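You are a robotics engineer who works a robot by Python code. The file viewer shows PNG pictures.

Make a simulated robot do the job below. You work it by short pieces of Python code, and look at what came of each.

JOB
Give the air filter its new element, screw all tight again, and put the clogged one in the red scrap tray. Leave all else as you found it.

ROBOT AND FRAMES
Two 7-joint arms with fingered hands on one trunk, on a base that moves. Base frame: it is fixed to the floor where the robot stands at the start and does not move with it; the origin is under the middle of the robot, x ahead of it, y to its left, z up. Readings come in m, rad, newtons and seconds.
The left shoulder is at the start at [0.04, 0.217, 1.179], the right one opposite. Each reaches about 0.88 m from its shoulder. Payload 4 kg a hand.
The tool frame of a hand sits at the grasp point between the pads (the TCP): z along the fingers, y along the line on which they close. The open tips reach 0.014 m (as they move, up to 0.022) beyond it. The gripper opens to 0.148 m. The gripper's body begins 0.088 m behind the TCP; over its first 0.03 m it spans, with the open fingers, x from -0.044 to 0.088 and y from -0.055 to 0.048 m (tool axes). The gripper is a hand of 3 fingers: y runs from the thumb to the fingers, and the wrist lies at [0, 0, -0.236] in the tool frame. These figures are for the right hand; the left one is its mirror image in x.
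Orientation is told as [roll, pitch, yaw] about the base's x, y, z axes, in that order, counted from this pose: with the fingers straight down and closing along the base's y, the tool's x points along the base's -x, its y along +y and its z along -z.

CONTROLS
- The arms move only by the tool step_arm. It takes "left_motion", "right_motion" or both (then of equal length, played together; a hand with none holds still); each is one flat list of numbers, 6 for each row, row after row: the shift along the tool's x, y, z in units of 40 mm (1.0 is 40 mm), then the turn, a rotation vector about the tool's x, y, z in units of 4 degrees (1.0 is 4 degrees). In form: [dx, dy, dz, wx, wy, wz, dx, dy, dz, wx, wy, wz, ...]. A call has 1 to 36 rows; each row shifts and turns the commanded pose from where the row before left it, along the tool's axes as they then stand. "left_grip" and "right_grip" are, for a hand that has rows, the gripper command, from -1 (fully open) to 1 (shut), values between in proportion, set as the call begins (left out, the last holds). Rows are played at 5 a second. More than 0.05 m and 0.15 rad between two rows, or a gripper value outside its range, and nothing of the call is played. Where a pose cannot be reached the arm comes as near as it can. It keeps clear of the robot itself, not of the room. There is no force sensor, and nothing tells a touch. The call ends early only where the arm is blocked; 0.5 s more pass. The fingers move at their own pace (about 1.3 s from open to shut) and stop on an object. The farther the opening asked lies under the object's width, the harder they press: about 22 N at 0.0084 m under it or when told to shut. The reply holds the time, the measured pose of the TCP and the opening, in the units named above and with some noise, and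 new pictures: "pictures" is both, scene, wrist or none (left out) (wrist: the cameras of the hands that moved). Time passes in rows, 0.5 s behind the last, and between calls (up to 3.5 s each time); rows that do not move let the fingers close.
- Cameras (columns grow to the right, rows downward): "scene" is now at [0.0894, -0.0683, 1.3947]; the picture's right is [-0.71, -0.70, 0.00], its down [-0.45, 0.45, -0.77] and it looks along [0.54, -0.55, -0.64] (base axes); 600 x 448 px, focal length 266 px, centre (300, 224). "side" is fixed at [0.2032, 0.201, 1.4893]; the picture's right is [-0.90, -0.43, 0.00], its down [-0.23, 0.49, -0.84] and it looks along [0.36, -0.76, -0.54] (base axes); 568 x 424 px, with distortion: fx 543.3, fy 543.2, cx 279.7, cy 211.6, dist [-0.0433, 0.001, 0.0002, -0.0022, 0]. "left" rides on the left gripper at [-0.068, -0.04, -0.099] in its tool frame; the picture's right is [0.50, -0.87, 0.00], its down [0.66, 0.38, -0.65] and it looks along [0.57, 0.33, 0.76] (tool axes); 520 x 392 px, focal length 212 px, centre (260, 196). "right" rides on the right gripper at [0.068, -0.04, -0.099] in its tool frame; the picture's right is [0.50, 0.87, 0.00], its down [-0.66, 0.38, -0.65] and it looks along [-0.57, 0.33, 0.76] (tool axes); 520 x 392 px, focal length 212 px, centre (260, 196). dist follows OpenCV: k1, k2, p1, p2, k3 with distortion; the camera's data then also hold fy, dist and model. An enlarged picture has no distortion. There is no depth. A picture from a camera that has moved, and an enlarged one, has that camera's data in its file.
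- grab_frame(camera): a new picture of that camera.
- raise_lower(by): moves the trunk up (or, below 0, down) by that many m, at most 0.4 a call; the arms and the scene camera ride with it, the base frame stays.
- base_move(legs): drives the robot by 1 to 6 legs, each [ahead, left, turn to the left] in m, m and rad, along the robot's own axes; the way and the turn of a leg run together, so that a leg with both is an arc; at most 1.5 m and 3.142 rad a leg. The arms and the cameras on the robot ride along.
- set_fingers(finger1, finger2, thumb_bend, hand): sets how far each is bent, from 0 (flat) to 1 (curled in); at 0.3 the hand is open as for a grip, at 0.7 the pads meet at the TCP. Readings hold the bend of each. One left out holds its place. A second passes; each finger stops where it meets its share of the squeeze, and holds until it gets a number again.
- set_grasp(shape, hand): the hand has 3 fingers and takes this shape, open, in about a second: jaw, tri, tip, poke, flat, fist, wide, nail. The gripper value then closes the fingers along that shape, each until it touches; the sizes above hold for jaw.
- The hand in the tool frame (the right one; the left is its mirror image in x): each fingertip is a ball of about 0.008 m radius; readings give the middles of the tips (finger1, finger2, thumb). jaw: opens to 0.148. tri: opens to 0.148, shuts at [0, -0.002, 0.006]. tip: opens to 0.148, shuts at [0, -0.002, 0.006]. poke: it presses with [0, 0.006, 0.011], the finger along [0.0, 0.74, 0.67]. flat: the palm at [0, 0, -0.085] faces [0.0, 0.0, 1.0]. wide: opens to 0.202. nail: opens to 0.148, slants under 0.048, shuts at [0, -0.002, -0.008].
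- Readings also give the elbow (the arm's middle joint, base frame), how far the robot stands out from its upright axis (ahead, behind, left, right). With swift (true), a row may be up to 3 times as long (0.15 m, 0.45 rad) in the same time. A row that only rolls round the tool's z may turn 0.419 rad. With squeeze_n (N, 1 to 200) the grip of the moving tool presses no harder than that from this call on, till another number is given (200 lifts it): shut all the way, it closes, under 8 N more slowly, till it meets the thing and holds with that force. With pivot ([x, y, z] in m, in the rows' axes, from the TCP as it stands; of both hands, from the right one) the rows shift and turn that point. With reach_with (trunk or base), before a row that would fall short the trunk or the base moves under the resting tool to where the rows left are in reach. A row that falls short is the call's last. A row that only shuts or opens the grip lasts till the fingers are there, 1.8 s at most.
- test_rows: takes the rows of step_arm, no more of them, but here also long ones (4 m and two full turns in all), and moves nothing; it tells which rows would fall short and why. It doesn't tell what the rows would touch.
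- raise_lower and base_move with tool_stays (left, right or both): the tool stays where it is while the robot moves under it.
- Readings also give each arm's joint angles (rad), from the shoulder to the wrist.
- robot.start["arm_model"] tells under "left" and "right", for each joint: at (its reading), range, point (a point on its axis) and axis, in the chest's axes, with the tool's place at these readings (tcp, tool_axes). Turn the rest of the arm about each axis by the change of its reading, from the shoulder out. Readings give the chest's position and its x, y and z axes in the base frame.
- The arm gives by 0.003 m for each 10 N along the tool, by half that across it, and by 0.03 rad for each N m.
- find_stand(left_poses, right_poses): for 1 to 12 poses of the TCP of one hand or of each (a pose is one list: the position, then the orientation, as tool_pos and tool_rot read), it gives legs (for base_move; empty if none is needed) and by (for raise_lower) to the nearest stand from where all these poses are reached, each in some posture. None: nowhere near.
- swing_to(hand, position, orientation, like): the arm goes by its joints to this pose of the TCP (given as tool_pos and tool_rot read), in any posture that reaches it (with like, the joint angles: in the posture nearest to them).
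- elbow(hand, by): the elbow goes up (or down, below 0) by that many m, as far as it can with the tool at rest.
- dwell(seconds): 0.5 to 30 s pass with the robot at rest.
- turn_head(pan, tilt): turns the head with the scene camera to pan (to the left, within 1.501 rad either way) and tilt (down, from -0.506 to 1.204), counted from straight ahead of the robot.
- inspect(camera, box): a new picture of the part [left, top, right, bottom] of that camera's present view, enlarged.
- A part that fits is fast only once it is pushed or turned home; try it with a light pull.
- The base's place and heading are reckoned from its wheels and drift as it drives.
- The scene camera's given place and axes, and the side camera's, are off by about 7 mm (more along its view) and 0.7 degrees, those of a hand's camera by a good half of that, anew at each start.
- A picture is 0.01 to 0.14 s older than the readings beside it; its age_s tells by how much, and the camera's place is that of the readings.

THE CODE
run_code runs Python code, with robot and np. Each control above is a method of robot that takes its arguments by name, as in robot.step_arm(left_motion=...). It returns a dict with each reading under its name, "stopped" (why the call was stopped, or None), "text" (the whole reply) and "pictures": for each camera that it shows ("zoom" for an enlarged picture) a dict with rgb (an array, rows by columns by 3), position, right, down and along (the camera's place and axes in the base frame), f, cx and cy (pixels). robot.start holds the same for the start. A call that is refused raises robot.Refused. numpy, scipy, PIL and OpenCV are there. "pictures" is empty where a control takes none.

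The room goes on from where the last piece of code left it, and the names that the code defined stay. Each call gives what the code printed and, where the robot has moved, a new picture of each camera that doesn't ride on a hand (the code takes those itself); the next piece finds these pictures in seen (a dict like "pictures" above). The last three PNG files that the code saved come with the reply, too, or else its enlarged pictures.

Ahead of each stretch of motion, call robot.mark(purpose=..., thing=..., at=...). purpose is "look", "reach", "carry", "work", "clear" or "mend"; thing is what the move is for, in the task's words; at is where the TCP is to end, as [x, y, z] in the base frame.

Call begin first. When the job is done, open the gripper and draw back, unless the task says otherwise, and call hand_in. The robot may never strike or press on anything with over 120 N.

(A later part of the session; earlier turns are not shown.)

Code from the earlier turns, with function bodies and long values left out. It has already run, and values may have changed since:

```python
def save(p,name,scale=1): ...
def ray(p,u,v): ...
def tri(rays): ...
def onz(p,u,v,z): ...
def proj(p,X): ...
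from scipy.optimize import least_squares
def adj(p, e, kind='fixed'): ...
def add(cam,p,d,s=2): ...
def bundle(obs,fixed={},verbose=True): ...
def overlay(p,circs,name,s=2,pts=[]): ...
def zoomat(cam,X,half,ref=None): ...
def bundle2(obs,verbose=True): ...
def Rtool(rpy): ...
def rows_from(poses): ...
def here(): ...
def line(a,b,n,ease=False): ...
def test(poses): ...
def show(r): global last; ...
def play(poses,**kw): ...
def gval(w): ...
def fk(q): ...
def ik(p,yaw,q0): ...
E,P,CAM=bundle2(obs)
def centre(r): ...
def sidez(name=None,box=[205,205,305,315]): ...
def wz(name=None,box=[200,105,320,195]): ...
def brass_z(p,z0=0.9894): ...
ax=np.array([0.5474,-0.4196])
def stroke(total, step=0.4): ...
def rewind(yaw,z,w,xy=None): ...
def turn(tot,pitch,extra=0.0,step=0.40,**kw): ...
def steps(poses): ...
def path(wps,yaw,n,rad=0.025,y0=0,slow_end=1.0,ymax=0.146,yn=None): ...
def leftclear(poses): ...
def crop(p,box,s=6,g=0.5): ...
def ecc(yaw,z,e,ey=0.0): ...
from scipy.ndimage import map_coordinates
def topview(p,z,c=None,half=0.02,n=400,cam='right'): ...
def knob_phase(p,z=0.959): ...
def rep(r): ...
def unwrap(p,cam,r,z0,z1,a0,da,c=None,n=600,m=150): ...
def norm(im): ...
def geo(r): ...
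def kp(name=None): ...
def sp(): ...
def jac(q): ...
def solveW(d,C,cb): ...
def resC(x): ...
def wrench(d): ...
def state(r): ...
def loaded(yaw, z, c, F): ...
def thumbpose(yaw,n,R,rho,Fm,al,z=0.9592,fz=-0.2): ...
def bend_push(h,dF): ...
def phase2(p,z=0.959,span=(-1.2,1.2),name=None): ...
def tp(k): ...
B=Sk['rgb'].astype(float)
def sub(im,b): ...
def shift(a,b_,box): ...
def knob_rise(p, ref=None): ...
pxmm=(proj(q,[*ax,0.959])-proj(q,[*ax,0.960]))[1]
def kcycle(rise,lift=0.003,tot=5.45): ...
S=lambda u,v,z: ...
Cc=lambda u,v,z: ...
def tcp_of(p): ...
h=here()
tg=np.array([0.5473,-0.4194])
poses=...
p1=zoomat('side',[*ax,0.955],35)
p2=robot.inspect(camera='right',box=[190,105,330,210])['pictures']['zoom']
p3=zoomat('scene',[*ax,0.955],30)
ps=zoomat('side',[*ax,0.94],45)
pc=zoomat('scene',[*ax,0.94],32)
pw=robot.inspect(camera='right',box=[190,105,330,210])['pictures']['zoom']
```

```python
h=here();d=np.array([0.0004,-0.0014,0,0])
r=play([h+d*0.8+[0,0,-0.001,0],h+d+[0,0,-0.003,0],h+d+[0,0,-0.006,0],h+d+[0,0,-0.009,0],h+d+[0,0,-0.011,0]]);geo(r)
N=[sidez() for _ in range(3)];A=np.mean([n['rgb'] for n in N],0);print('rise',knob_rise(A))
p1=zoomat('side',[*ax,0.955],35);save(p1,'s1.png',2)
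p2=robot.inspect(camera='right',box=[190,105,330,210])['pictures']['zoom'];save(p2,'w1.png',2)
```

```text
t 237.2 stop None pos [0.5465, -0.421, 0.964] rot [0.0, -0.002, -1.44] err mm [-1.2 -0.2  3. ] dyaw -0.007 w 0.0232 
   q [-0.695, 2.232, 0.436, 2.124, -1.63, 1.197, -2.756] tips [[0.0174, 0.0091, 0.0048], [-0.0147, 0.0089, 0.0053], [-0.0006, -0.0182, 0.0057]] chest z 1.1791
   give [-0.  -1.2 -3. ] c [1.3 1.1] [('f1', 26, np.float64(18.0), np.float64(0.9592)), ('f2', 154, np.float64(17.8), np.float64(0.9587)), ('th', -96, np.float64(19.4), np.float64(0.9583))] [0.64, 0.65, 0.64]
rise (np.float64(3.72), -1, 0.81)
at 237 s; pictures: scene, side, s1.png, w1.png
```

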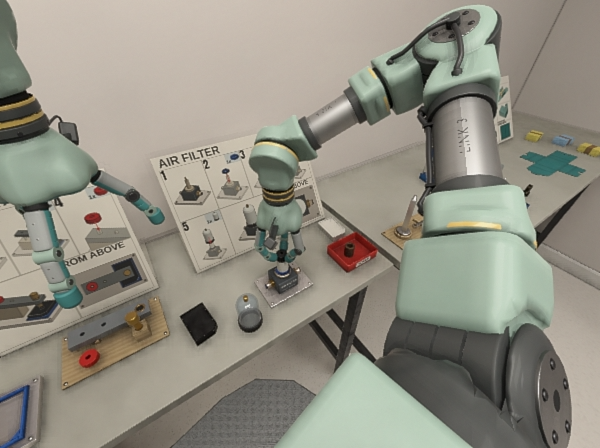

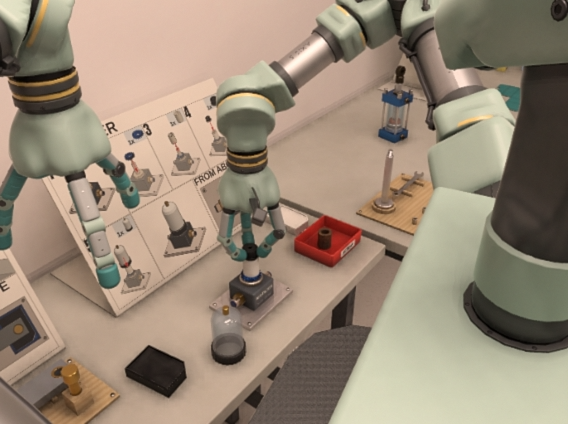

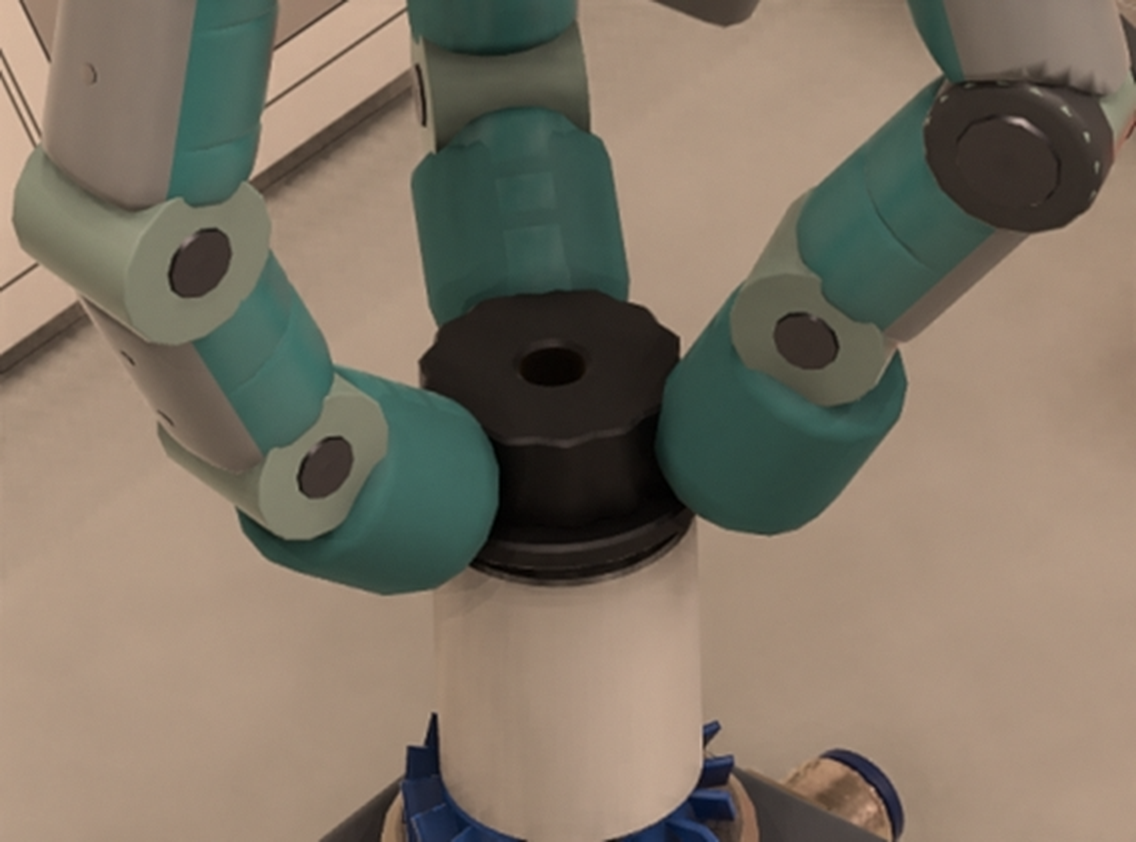

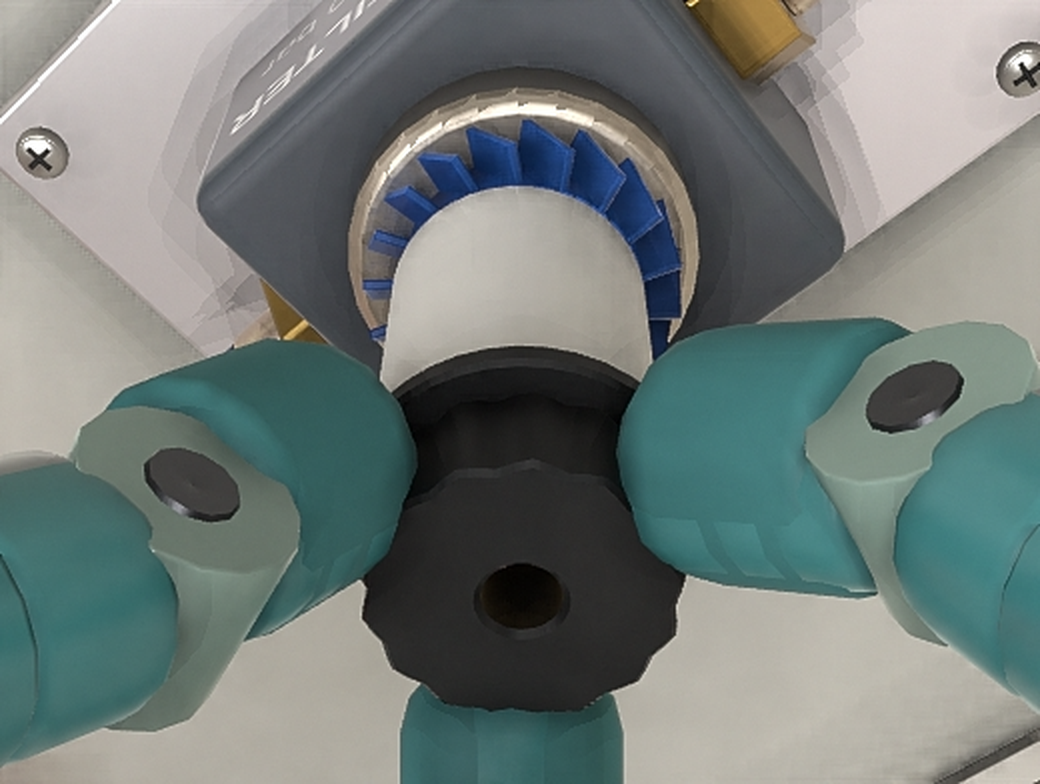

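```python
robot.mark(purpose='work',thing='knob',at=[*ax,0.960])
r=turn(-5.45,0.001,-0.002);geo(r)
p1=zoomat('side',[*ax,0.955],35);save(p1,'s1.png',2)
p2=robot.inspect(camera='right',box=[190,105,330,210])['pictures']['zoom'];save(p2,'w1.png',2)
p3=zoomat('scene',[*ax,0.955],30);save(p3,'c1.png',2)
```

```text
t 240.7 stop None pos [0.5476, -0.421, 0.9635] rot [0.002, -0.003, -0.602] err mm [-0.1 -0.2  5.4] dyaw -0.002 w 0.0251 
   q [-0.838, 2.107, 0.679, 2.126, -1.792, 1.414, 2.667] tips [[0.0169, 0.0082, 0.0043], [-0.0151, 0.0081, 0.0055], [0.0, -0.0174, 0.0052]] chest z 1.1792
   give [-0.  -0.2 -5.4] c [1. 1.] [('f1', 24, np.float64(17.5), np.float64(0.9592)), ('f2', 156, np.float64(17.6), np.float64(0.9581)), ('th', -93, np.float64(18.5), np.float64(0.9583))] [0.65, 0.66, 0.64]
at 241 s; pictures: scene, side, s1.png, w1.png, c1.png
```

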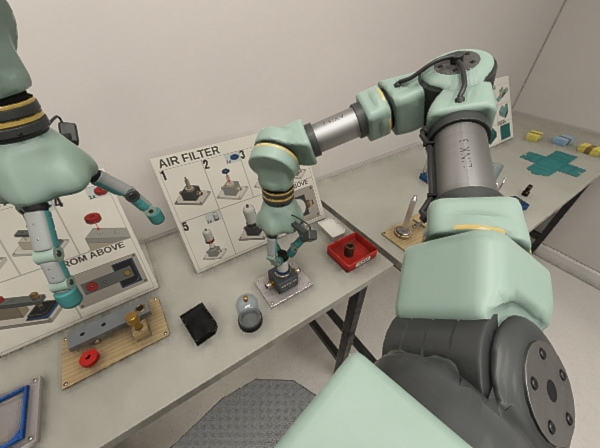

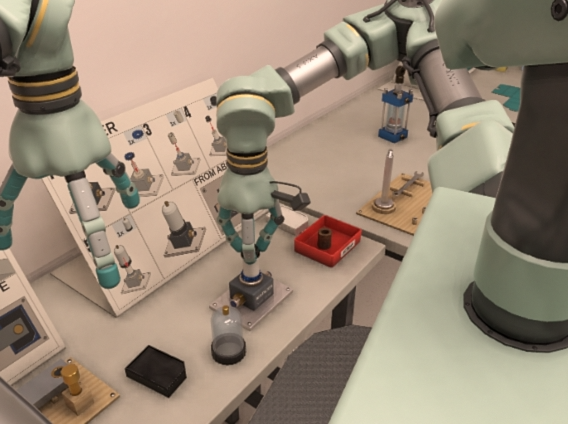

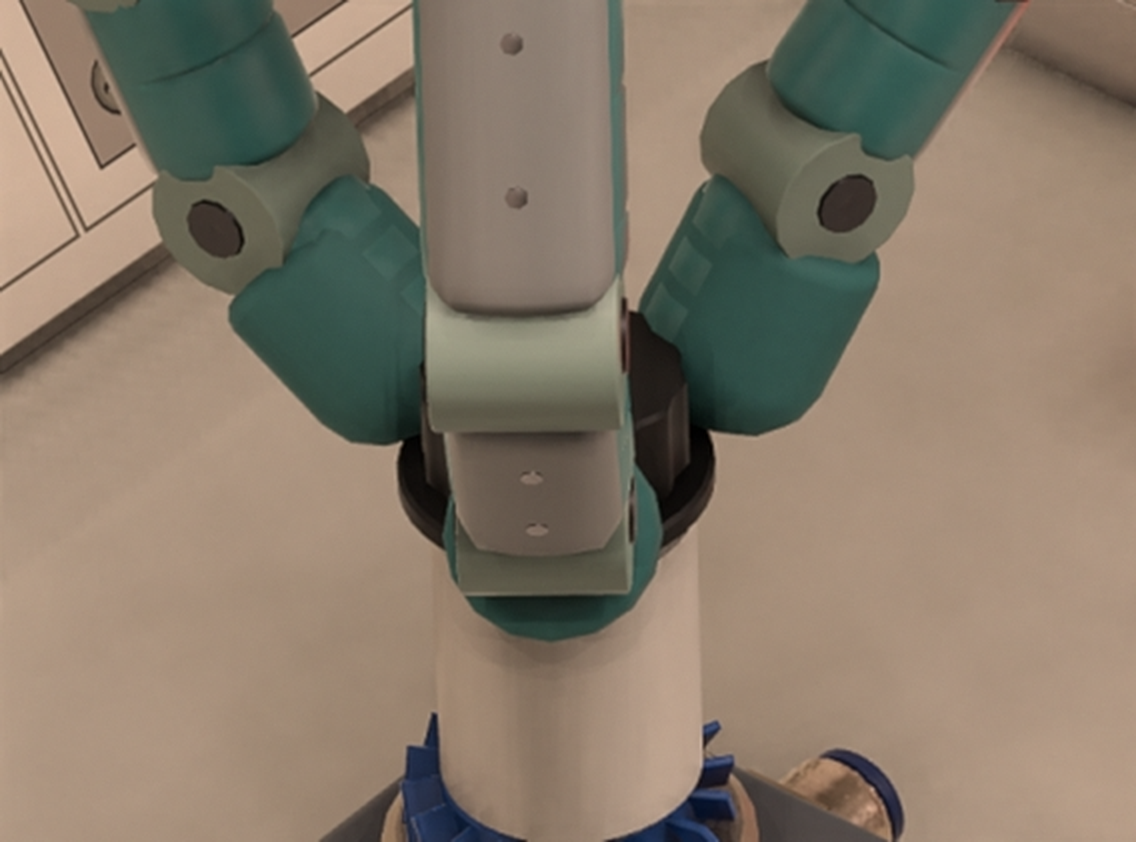

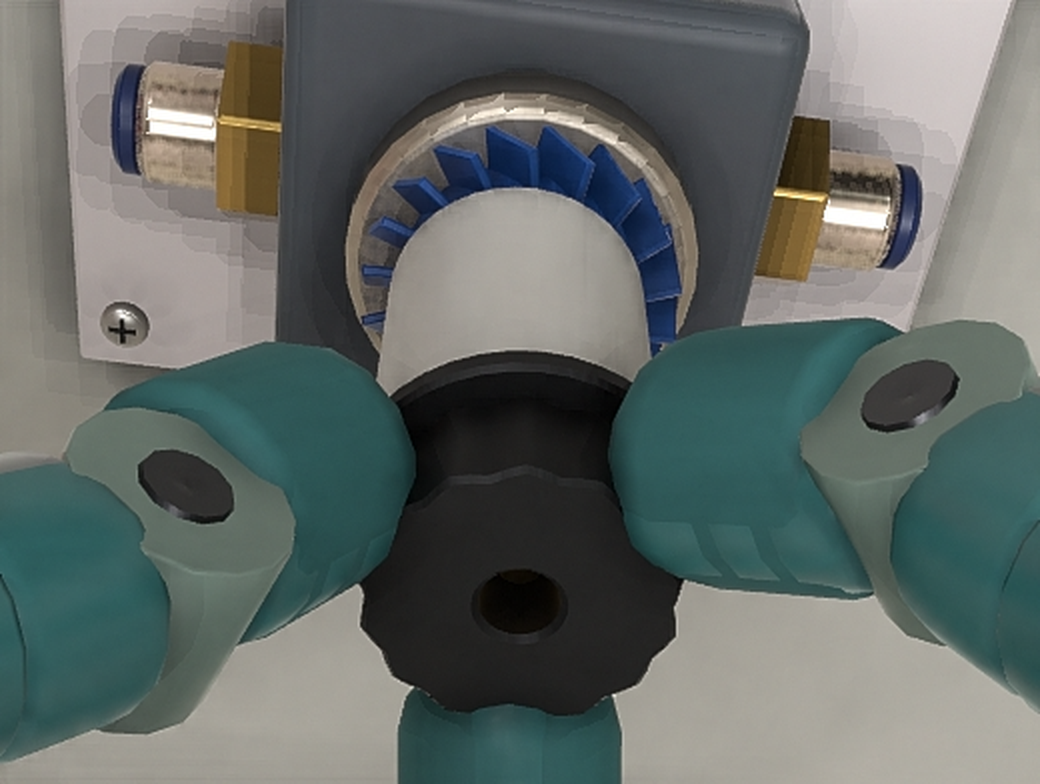

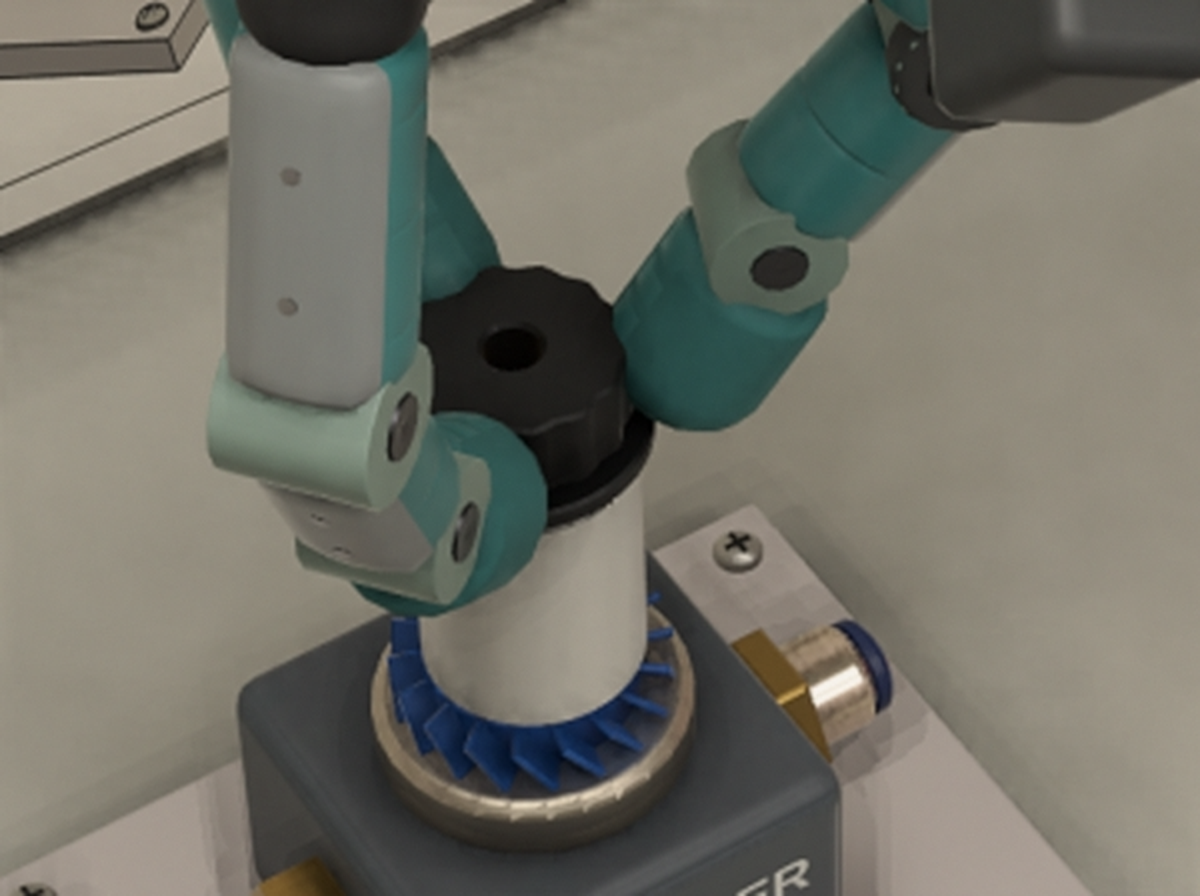

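```python
def rise_now(name=None):
    N=[sidez() for _ in range(4)];A=np.mean([n['rgb'] for n in N],0)
    if name: save(N[0],name,2)
    return knob_rise(A)
kxy=here()[:2].copy()
r=rewind(4.85,0.9578,0.044,kxy);ri=rise_now('s1.png');print('rise',ri)
if ri[0]<3.4:
    r=play([here()],right_grip=1,squeeze_n=14);geo(r)
    r=turn(-5.45,0.001,-0.001);geo(r)
    p2=robot.inspect(camera='right',box=[190,105,330,210])['pictures']['zoom'];save(p2,'w1.png',2)
```

```text
t 245.3 stop None pos [0.5447, -0.4216, 0.9614] rot [0.0, 0.002, -1.437] err mm [-3.  -0.8  3.6] dyaw -0.004 w 0.0459 
   q [-0.698, 2.227, 0.436, 2.128, -1.637, 1.196, -2.756] tips [[0.0259, 0.0134, 0.0059], [-0.0261, 0.0156, 0.0049], [-0.0008, -0.0293, 0.0053]] chest z 1.1788
rise (np.float64(2.99), 0, 0.8)
t 246.6 stop None pos [0.5456, -0.4225, 0.9619] rot [0.0, 0.002, -1.441] err mm [-2.1 -1.7  4.1] dyaw -0.008 w 0.025 
   q [-0.702, 2.227, 0.438, 2.124, -1.635, 1.196, -2.754] tips [[0.0191, 0.011, 0.0067], [-0.0164, 0.0088, 0.0061], [-0.0001, -0.0184, 0.0064]] chest z 1.1788
   give [-1.4 -2.3 -4.1] c [2.6 2.2] [('f1', 28, np.float64(18.7), np.float64(0.9552)), ('f2', 161, np.float64(20.2), np.float64(0.9558)), ('th', -98, np.float64(20.7), np.float64(0.9555))] [0.63, 0.64, 0.63]
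t 250.1 stop None pos [0.5476, -0.4209, 0.9614] rot [0.005, -0.001, -0.604] err mm [-0.1 -0.1  5.5] dyaw -0.004 w 0.0249 
   q [-0.85, 2.098, 0.689, 2.128, -1.801, 1.417, 2.67] tips [[0.0162, 0.0103, 0.0054], [-0.0153, 0.0095, 0.005], [0.0002, -0.0184, 0.005]] chest z 1.18
   give [ 0.  -0.1 -5.5] c [0.9 0.9] [('f1', 32, np.float64(17.9), np.float64(0.956)), ('f2', 152, np.float64(18.3), np.float64(0.9565)), ('th', -92, np.float64(19.3), np.float64(0.9563))] [0.64, 0.65, 0.64]
at 250 s; pictures: scene, side, s1.png, w1.png
```

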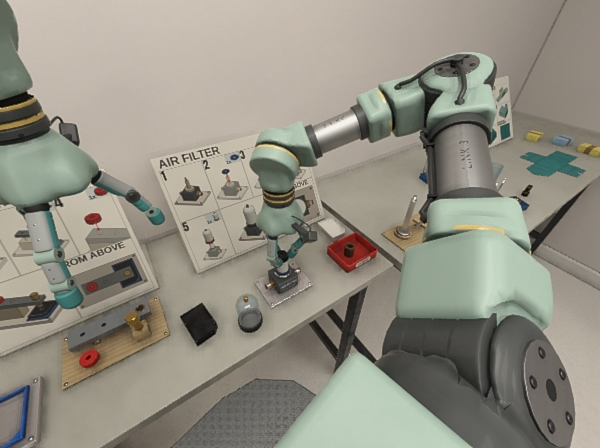

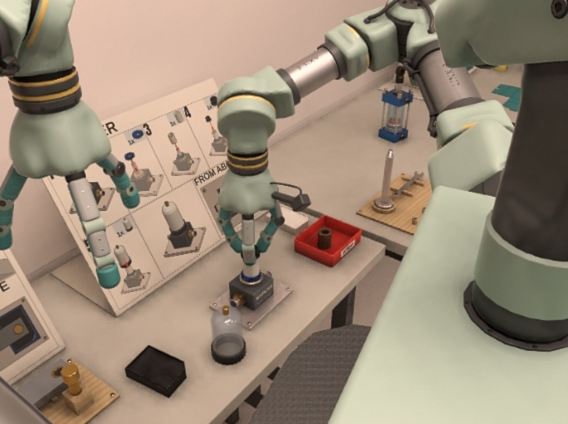

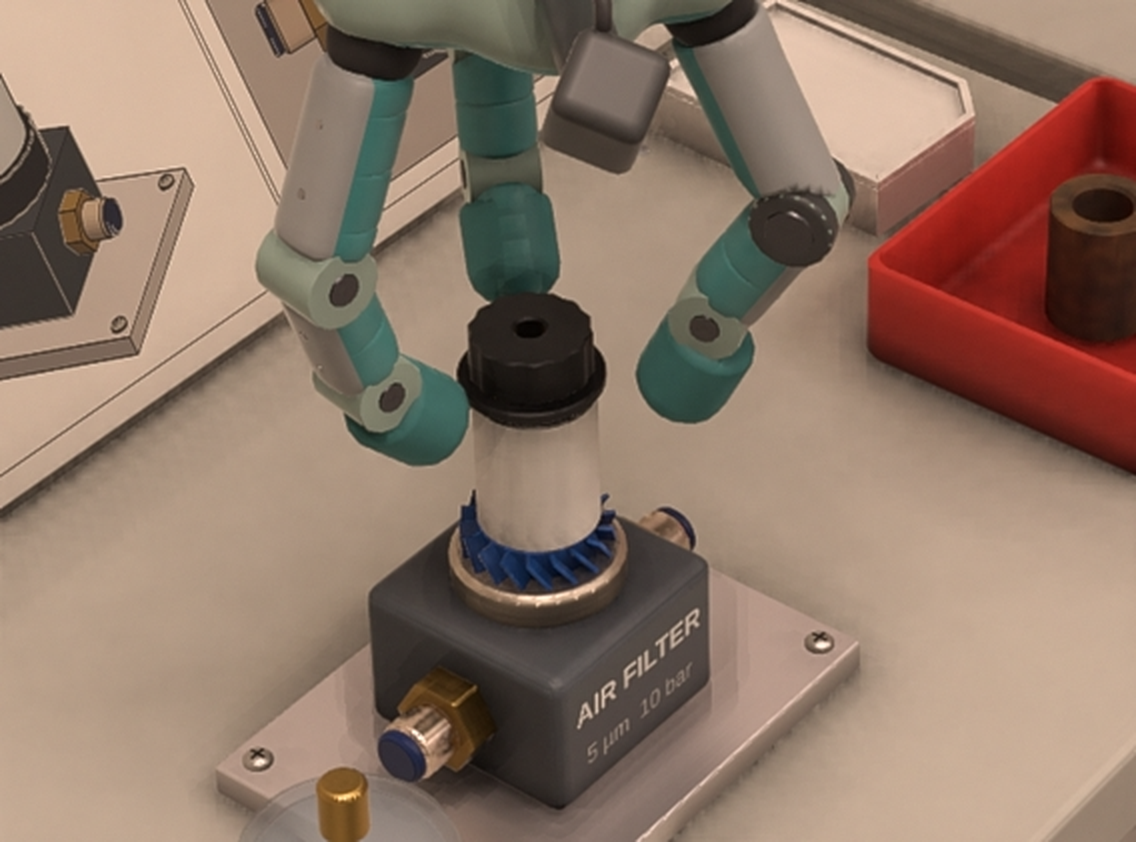

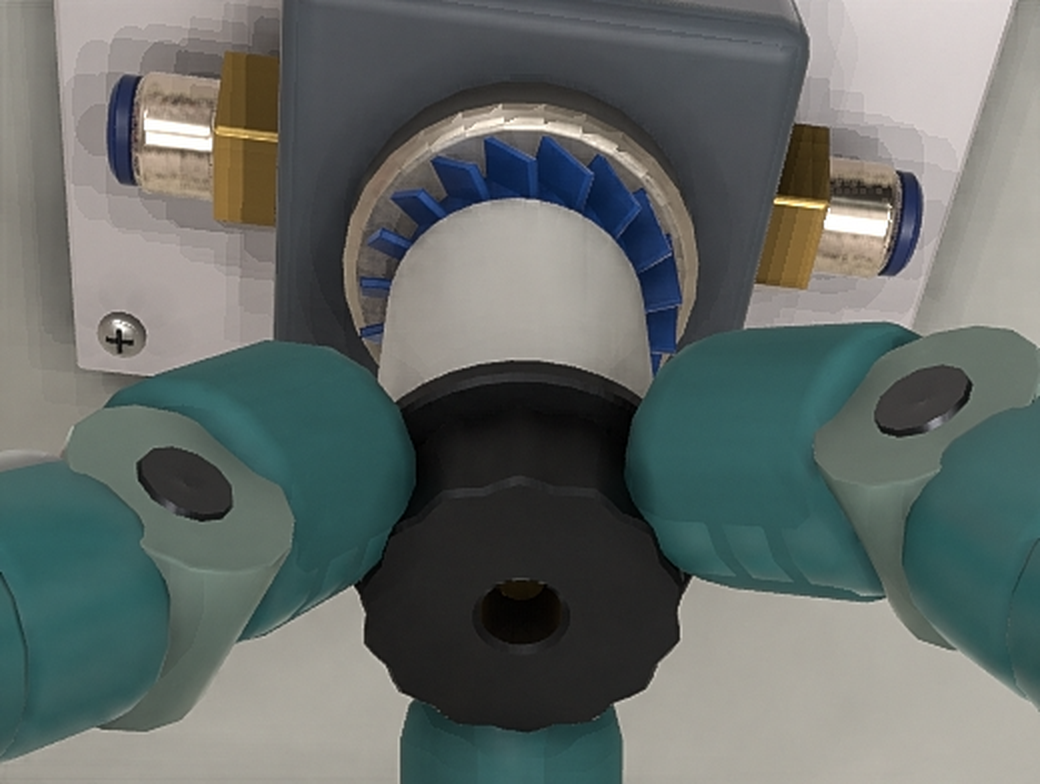

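```python
r=rewind(4.85,0.9569,0.044,kxy);ri=rise_now();print('rise',ri)
r=play([here()],right_grip=1,squeeze_n=14);geo(r)
r=turn(-5.45,0.001,-0.001);geo(r)
r=rewind(4.85,0.9560,0.044,kxy);ri=rise_now('s1.png');print('rise',ri)
pp=zoomat('right',[*ax,0.955],58);print(phase2(pp,z=0.959+ri[0]/1000));save(pp,'w1.png',2)
```

```text
t 254.7 stop None pos [0.5462, -0.4217, 0.9602] rot [0.001, 0.003, -1.435] err mm [-1.5 -0.9  3.3] dyaw -0.002 w 0.0427 
   q [-0.705, 2.229, 0.433, 2.124, -1.635, 1.185, -2.756] tips [[0.0263, 0.0149, 0.0061], [-0.0259, 0.0151, 0.0059], [-0.0004, -0.029, 0.0064]] chest z 1.1802
rise (np.float64(2.13), 0, 0.79)
t 256.1 stop None pos [0.5456, -0.4208, 0.9611] rot [-0.002, 0.003, -1.439] err mm [-2.1  0.   4.2] dyaw -0.006 w 0.0235 
   q [-0.705, 2.231, 0.435, 2.124, -1.634, 1.185, -2.754] tips [[0.0181, 0.0092, 0.0058], [-0.017, 0.009, 0.0052], [-0.0004, -0.0187, 0.0065]] chest z 1.1802
   give [ 0.3 -2.1 -4.2] c [0.9 2. ] [('f1', 23, np.float64(18.6), np.float64(0.9553)), ('f2', 159, np.float64(19.3), np.float64(0.9558)), ('th', -94, np.float64(20.7), np.float64(0.9546))] [0.63, 0.64, 0.64]
t 259.7 stop None pos [0.548, -0.4215, 0.9605] rot [-0.001, -0.003, -0.604] err mm [ 0.3 -0.7  5.5] dyaw -0.004 w 0.0243 
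   q [-0.846, 2.105, 0.682, 2.124, -1.799, 1.414, 2.669] tips [[0.0175, 0.0088, 0.0052], [-0.016, 0.0102, 0.0057], [0.0004, -0.0182, 0.0055]] chest z 1.1773
   give [-0.7 -0.4 -5.5] c [1.6 1.2] [('f1', 25, np.float64(17.6), np.float64(0.9552)), ('f2', 153, np.float64(19.7), np.float64(0.9548)), ('th', -94, np.float64(19.5), np.float64(0.955))] [0.64, 0.64, 0.64]
t 264.3 stop None pos [0.5463, -0.4216, 0.9587] rot [-0.002, 0.003, -1.438] err mm [-1.4 -0.8  2.7] dyaw -0.005 w 0.0454 
   q [-0.71, 2.227, 0.436, 2.122, -1.639, 1.185, -2.752] tips [[0.0266, 0.0153, 0.0061], [-0.0267, 0.0152, 0.0064], [-0.0001, -0.0301, 0.0064]] chest z 1.1778
rise (np.float64(1.15), -1, 0.8)
(np.float64(-0.105), array([ 0.69,  1.52, 12.56]), np.float64(0.31))
at 264 s; pictures: scene, side, s1.png, w1.png
```

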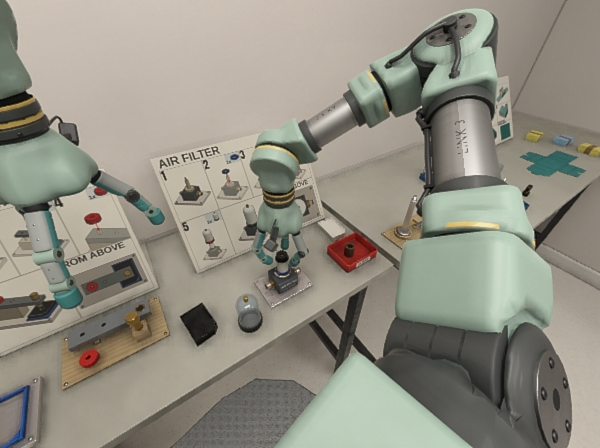

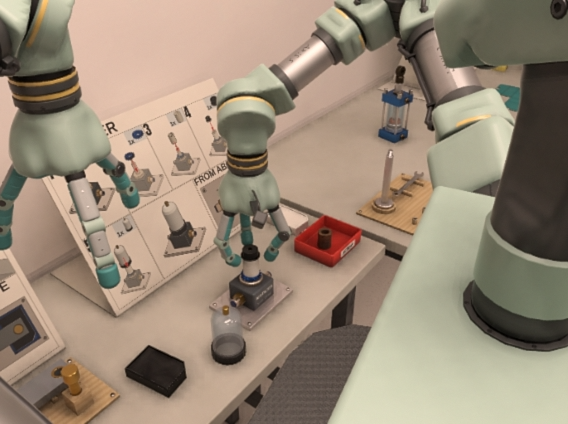

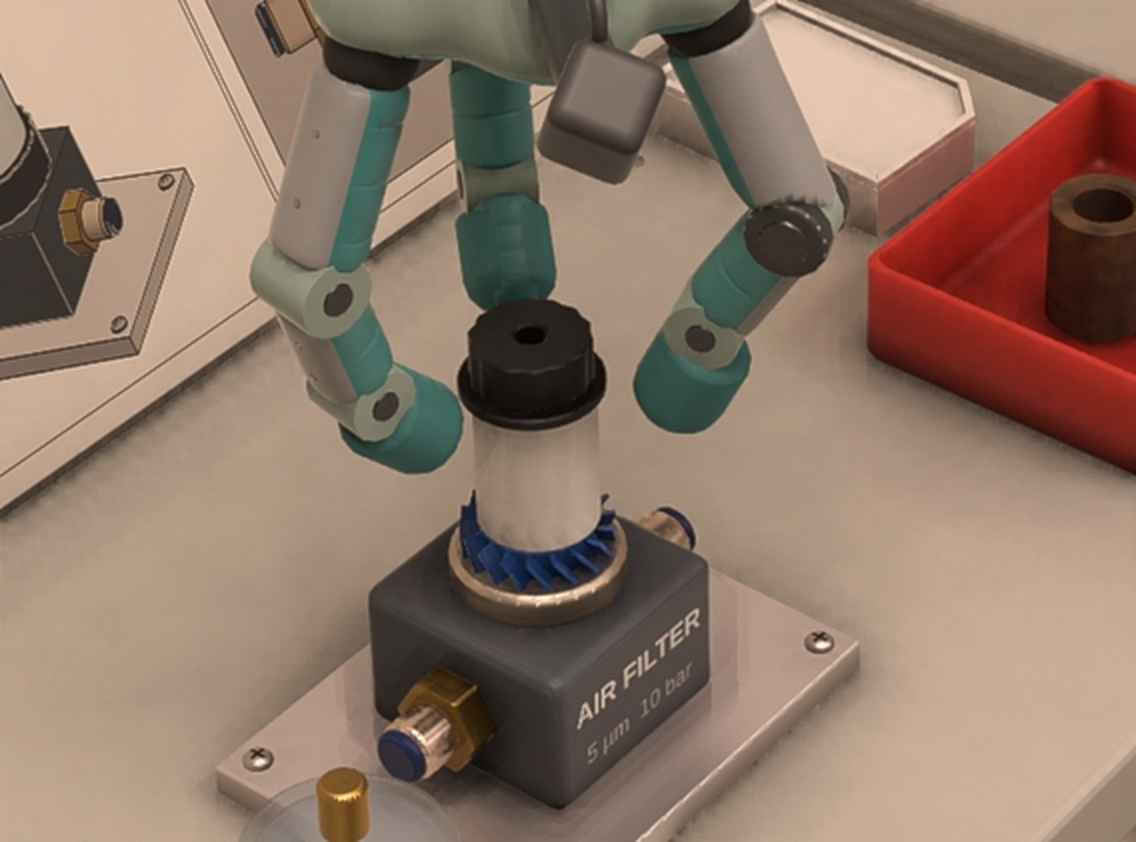

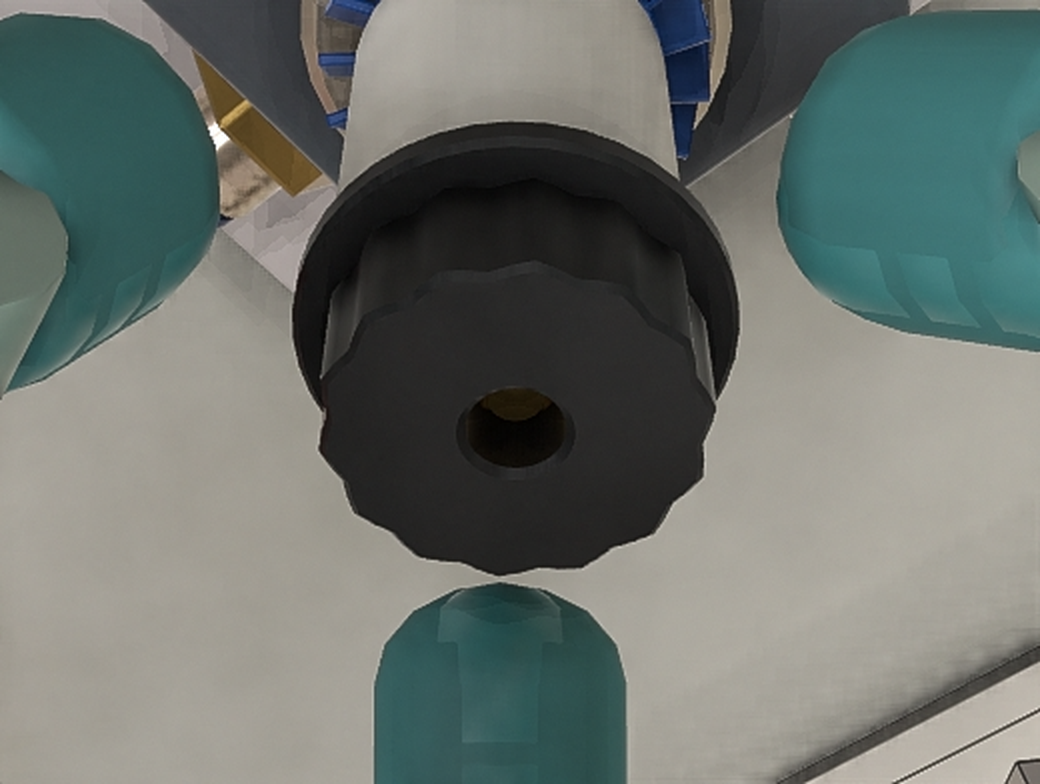

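```python
def fine_rise(n=8,name=None,use=('L','R','hole'),A=None):
    if A is None:
        N=[sidez() for _ in range(n)];A=np.mean([x['rgb'] for x in N],0)
        if name: save(N[0],name,2)
    ga=A.mean(2);gb=B.mean(2);out={}
    boxes=dict(L=(226,179,235,208),R=(299,177,305,204),hole=(255,161,276,169),top=(250,182,282,194))
    for k in use:
        b=boxes[k];yy,xx=np.mgrid[b[1]:b[3],b[0]:b[2]]
        best=None
        for y0 in (0,-1,-2,-3):
            def res(x): return (map_coordinates(ga,[yy+x[0],xx-0.035*(-x[0])],order=3)*x[1]+x[2]-gb[yy,xx]).ravel()
            s=least_squares(res,[y0,1,0],loss='soft_l1',f_scale=3)
            if best is None or s.cost<best.cost: best=s
        out[k]=(round(-best.x[0]/pxmm,3),round(float(np.sqrt(np.mean(best.fun**2))),1))
    return out,A
o,A12=fine_rise();print(o)
r=play([here()],right_grip=1,squeeze_n=14);geo(r)
r=turn(-5.45,0.001,-0.001);geo(r)
pp=zoomat('right',[*ax,0.955],58);print(phase2(pp,z=0.9593));save(pp,'w1.png',2)
o,A03=fine_rise(name='s1.png');print(o)
```

```text
{'L': (np.float64(1.389), 18.0), 'R': (np.float64(1.372), 23.3), 'hole': (np.float64(1.499), 4.2)}
t 265.7 stop None pos [0.547, -0.4238, 0.9599] rot [0.0, 0.0, -1.438] err mm [-0.7 -3.   3.9] dyaw -0.005 w 0.0264 
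   q [-0.707, 2.227, 0.435, 2.126, -1.641, 1.185, -2.749] tips [[0.0188, 0.0095, 0.005], [-0.0165, 0.0087, 0.0046], [-0.0001, -0.019, 0.0052]] chest z 1.1778
   give [-2.9 -1.1 -3.9] c [4.1 1. ] [('f1', 30, np.float64(17.0), np.float64(0.9549)), ('f2', 159, np.float64(22.0), np.float64(0.9553)), ('th', -102, np.float64(20.4), np.float64(0.9547))] [0.63, 0.65, 0.63]
t 269.3 stop None pos [0.5479, -0.4209, 0.9605] rot [0.002, -0.005, -0.602] err mm [ 0.2 -0.1  6.4] dyaw -0.002 w 0.0241 
   q [-0.85, 2.103, 0.684, 2.126, -1.803, 1.412, 2.67] tips [[0.018, 0.0105, 0.0053], [-0.0162, 0.009, 0.0059], [0.0004, -0.0186, 0.0056]] chest z 1.177
   give [-0.3  0.  -6.4] c [1.2 0.8] [('f1', 30, np.float64(19.4), np.float64(0.9551)), ('f2', 155, np.float64(19.2), np.float64(0.9547)), ('th', -92, np.float64(19.4), np.float64(0.9549))] [0.64, 0.65, 0.64]
(np.float64(-0.126), array([-0.07,  0.01, 12.66]), np.float64(0.27))
{'L': (np.float64(0.549), 45.5), 'R': (np.float64(0.658), 40.7), 'hole': (np.float64(-1.795), 10.9)}
at 269 s; pictures: scene, side, w1.png, s1.png
```

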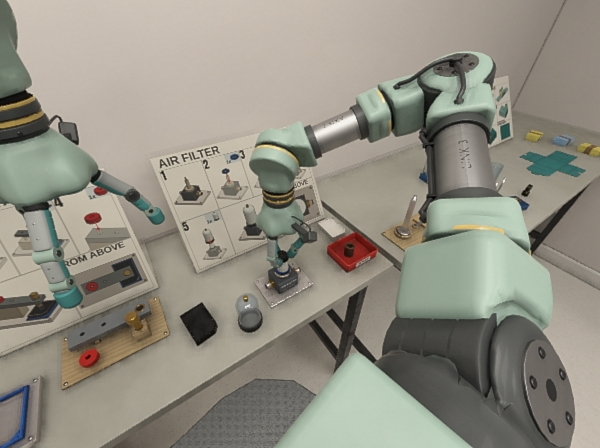

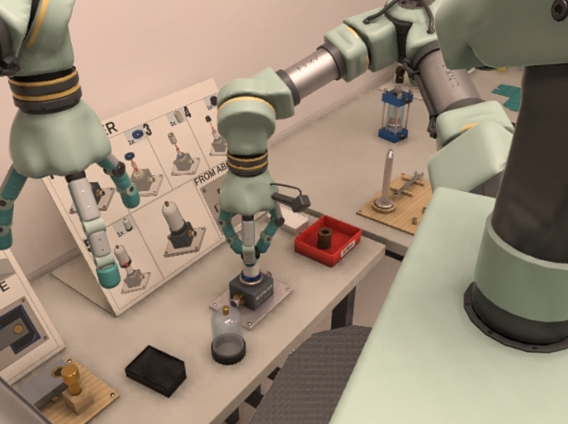

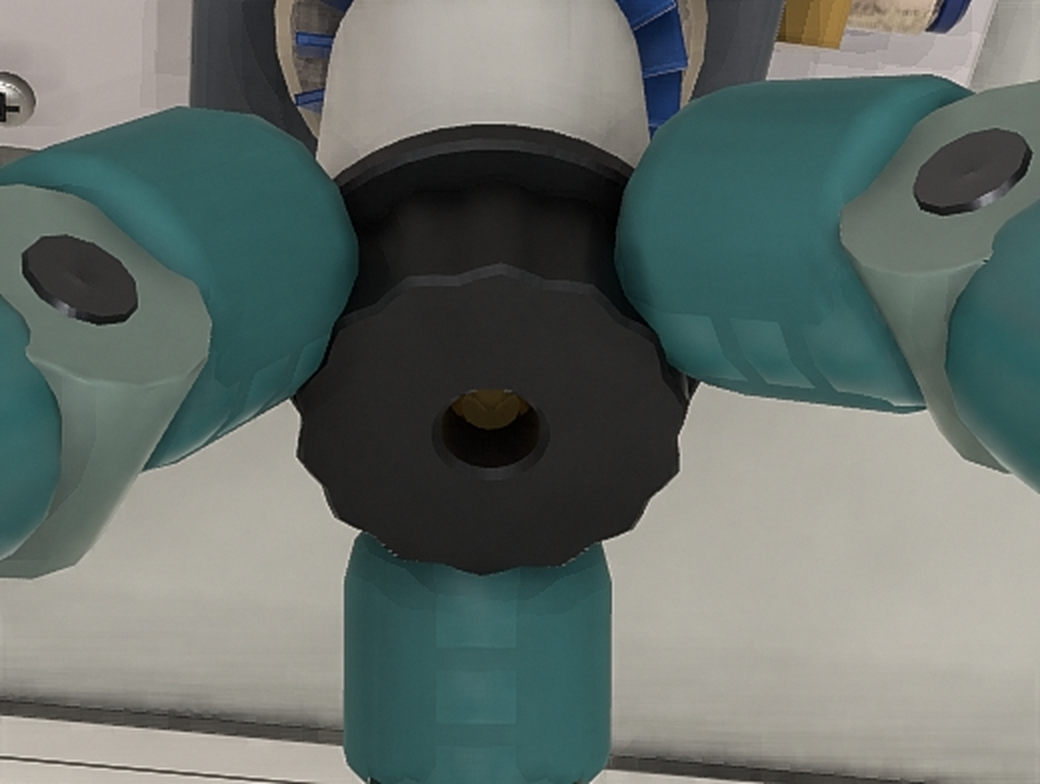

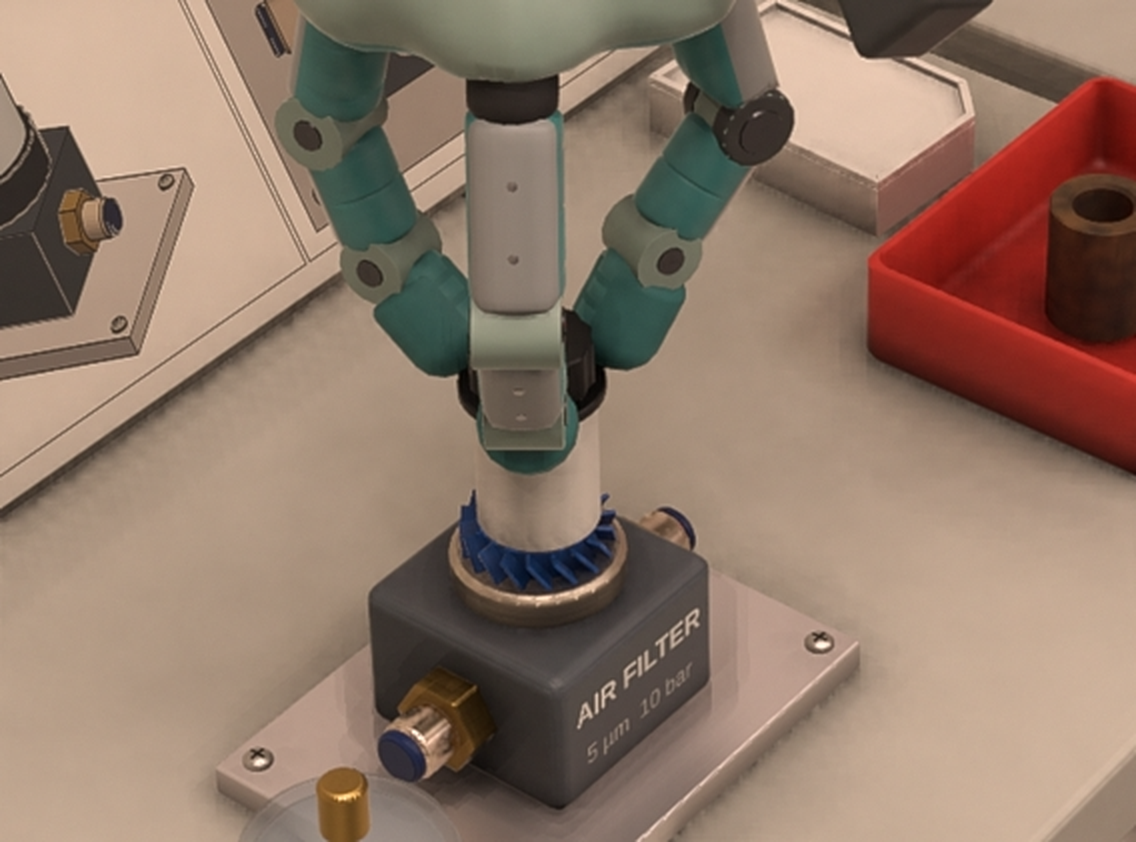

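```python
def cw(yaw,c,F,z=0.9596):
    return loaded(yaw,z,c,(F[0],F[1],0))+np.array([0.0,0.0003,-0.0052,0])
h=here();e=cw(4.85,(0.007,-0.001),(0,0));e[2]=0.9555;print(h,e)
tot=4.85-h[3];A=stroke(tot)
poses=[h]+[np.array([*(h[:3]+(e[:3]-h[:3])*a/tot),h[3]+a]) for a in A]
print(np.abs(np.diff(np.array(poses)[:,:3],axis=0)).max())
r=play(poses,right_grip=gval(0.054),squeeze_n=200);geo(r)
o,A05=fine_rise(name='s1.png');print(o)
pp=zoomat('right',[*ax,0.955],58);print(phase2(pp,z=0.9595));save(pp,'w1.png',2)
```

```text
[ 0.5477 -0.4208  0.9541 -0.6   ] [ 0.5494 -0.4261  0.9555  4.85  ]
0.00037833204569043266
t 273.8 stop None pos [0.5471, -0.427, 0.9581] rot [-0.002, 0.0, -1.44] err mm [-2.3 -0.9  2.6] dyaw -0.007 w 0.0565 
   q [-0.702, 2.222, 0.422, 2.11, -1.634, 1.189, -2.777] tips [[0.0312, 0.0167, 0.0045], [-0.0313, 0.0182, 0.0059], [-0.0009, -0.035, 0.0047]] chest z 1.1771
   give [-0.6 -2.4 -2.6] c [7.3 1.3] [('f1', 33, np.float64(28.4), np.float64(0.9536)), ('f2', 156, np.float64(42.1), np.float64(0.9522)), ('th', -103, np.float64(37.2), np.float64(0.9535))] [0.55, 0.55, 0.55]
{'L': (np.float64(0.475), 5.3), 'R': (np.float64(0.59), 23.0), 'hole': (np.float64(0.55), 1.9)}
(np.float64(-0.129), array([-0.28,  0.38, 12.64]), np.float64(0.31))
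at 274 s; pictures: scene, side, s1.png, w1.png
```

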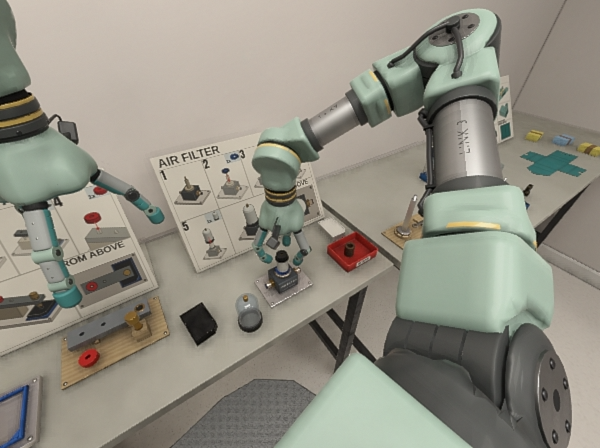

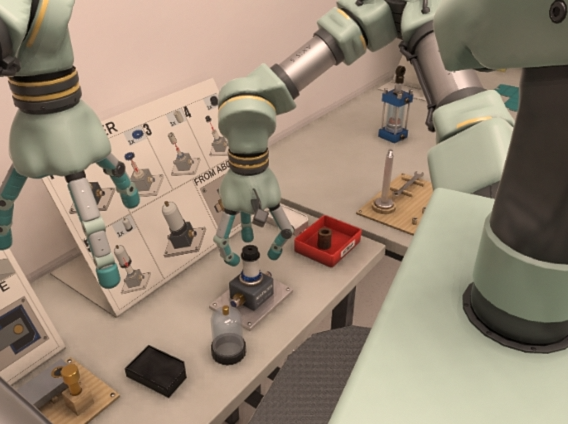

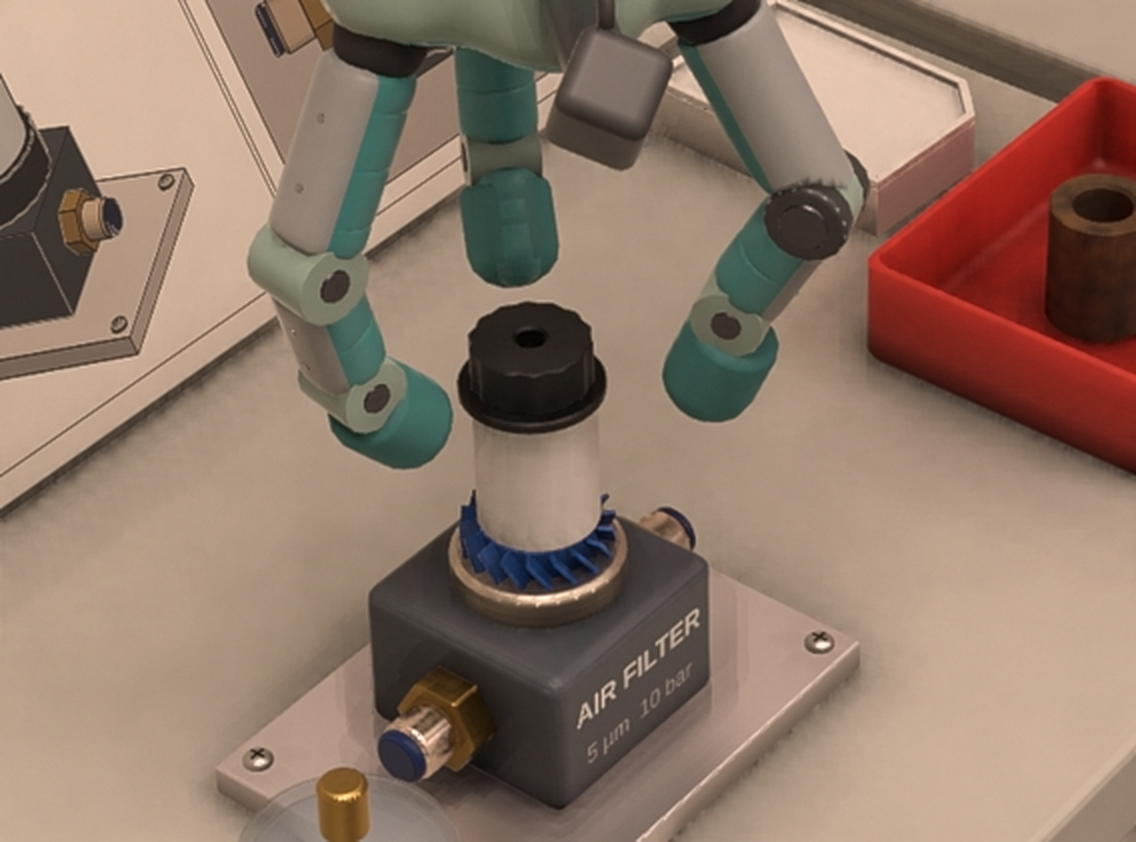

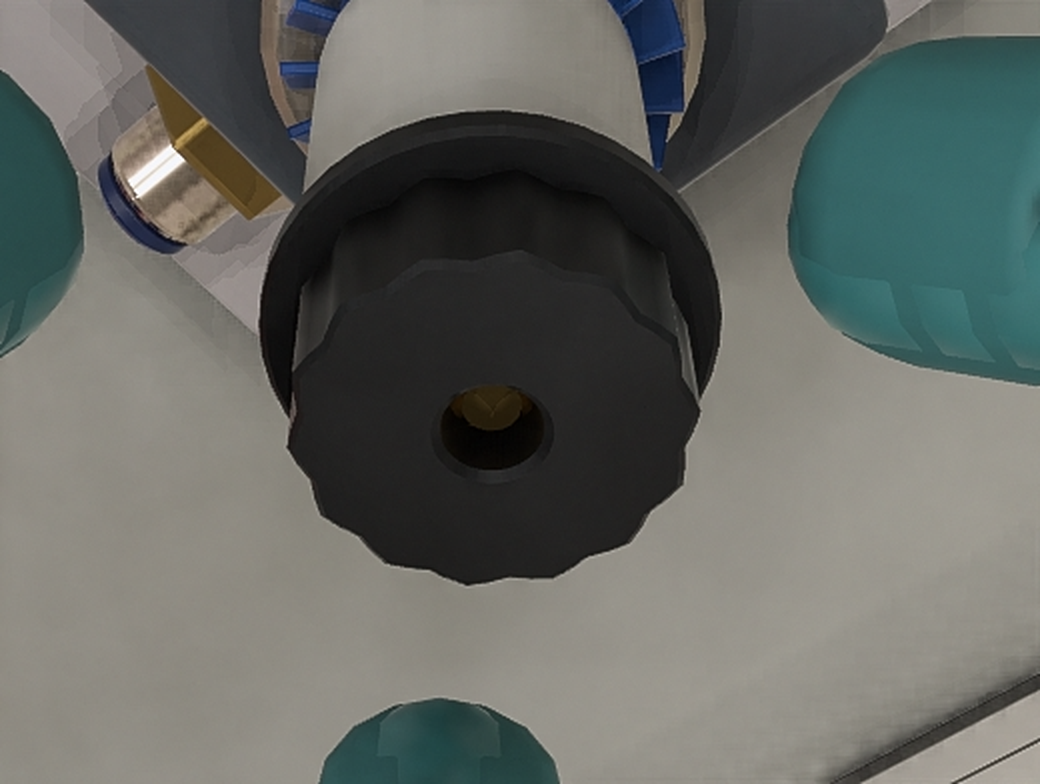

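```python
r=robot.set_fingers(finger1=0.78,finger2=0.655,thumb_bend=0.68,hand='right');show(r);state(r)
pp=zoomat('right',[*ax,0.955],58);print(phase2(pp,z=0.9595));save(pp,'w1.png',2)
```

```text
t 275.1 stop None pos [0.5428, -0.4266, 0.9606] rot [-0.009, 0.003, -1.445] err mm [-6.6 -0.5  5.1] dyaw -0.012 w 0.0189 
   q [-0.698, 2.222, 0.424, 2.112, -1.625, 1.197, -2.779] tips [[0.0203, 0.0149, 0.0047], [-0.015, 0.0088, 0.0059], [-0.0009, -0.0118, 0.0068]] chest z 1.1768
   force tool [  2. -16. -12.] |F| 20 Tz -0.05 T on axis (ccw+) 0.16
   give [ 0.3 -6.6 -5. ] c [6.3 5.5] [('f1', 34, np.float64(16.8), np.float64(0.9558)), ('f2', 171, np.float64(21.6), np.float64(0.9546)), ('th', -113, np.float64(18.8), np.float64(0.9539))] [0.61, 0.65, 0.68]
(np.float64(-0.099), array([ 1.52,  0.21, 12.72]), np.float64(0.31))
at 275 s; pictures: scene, side, w1.png
```

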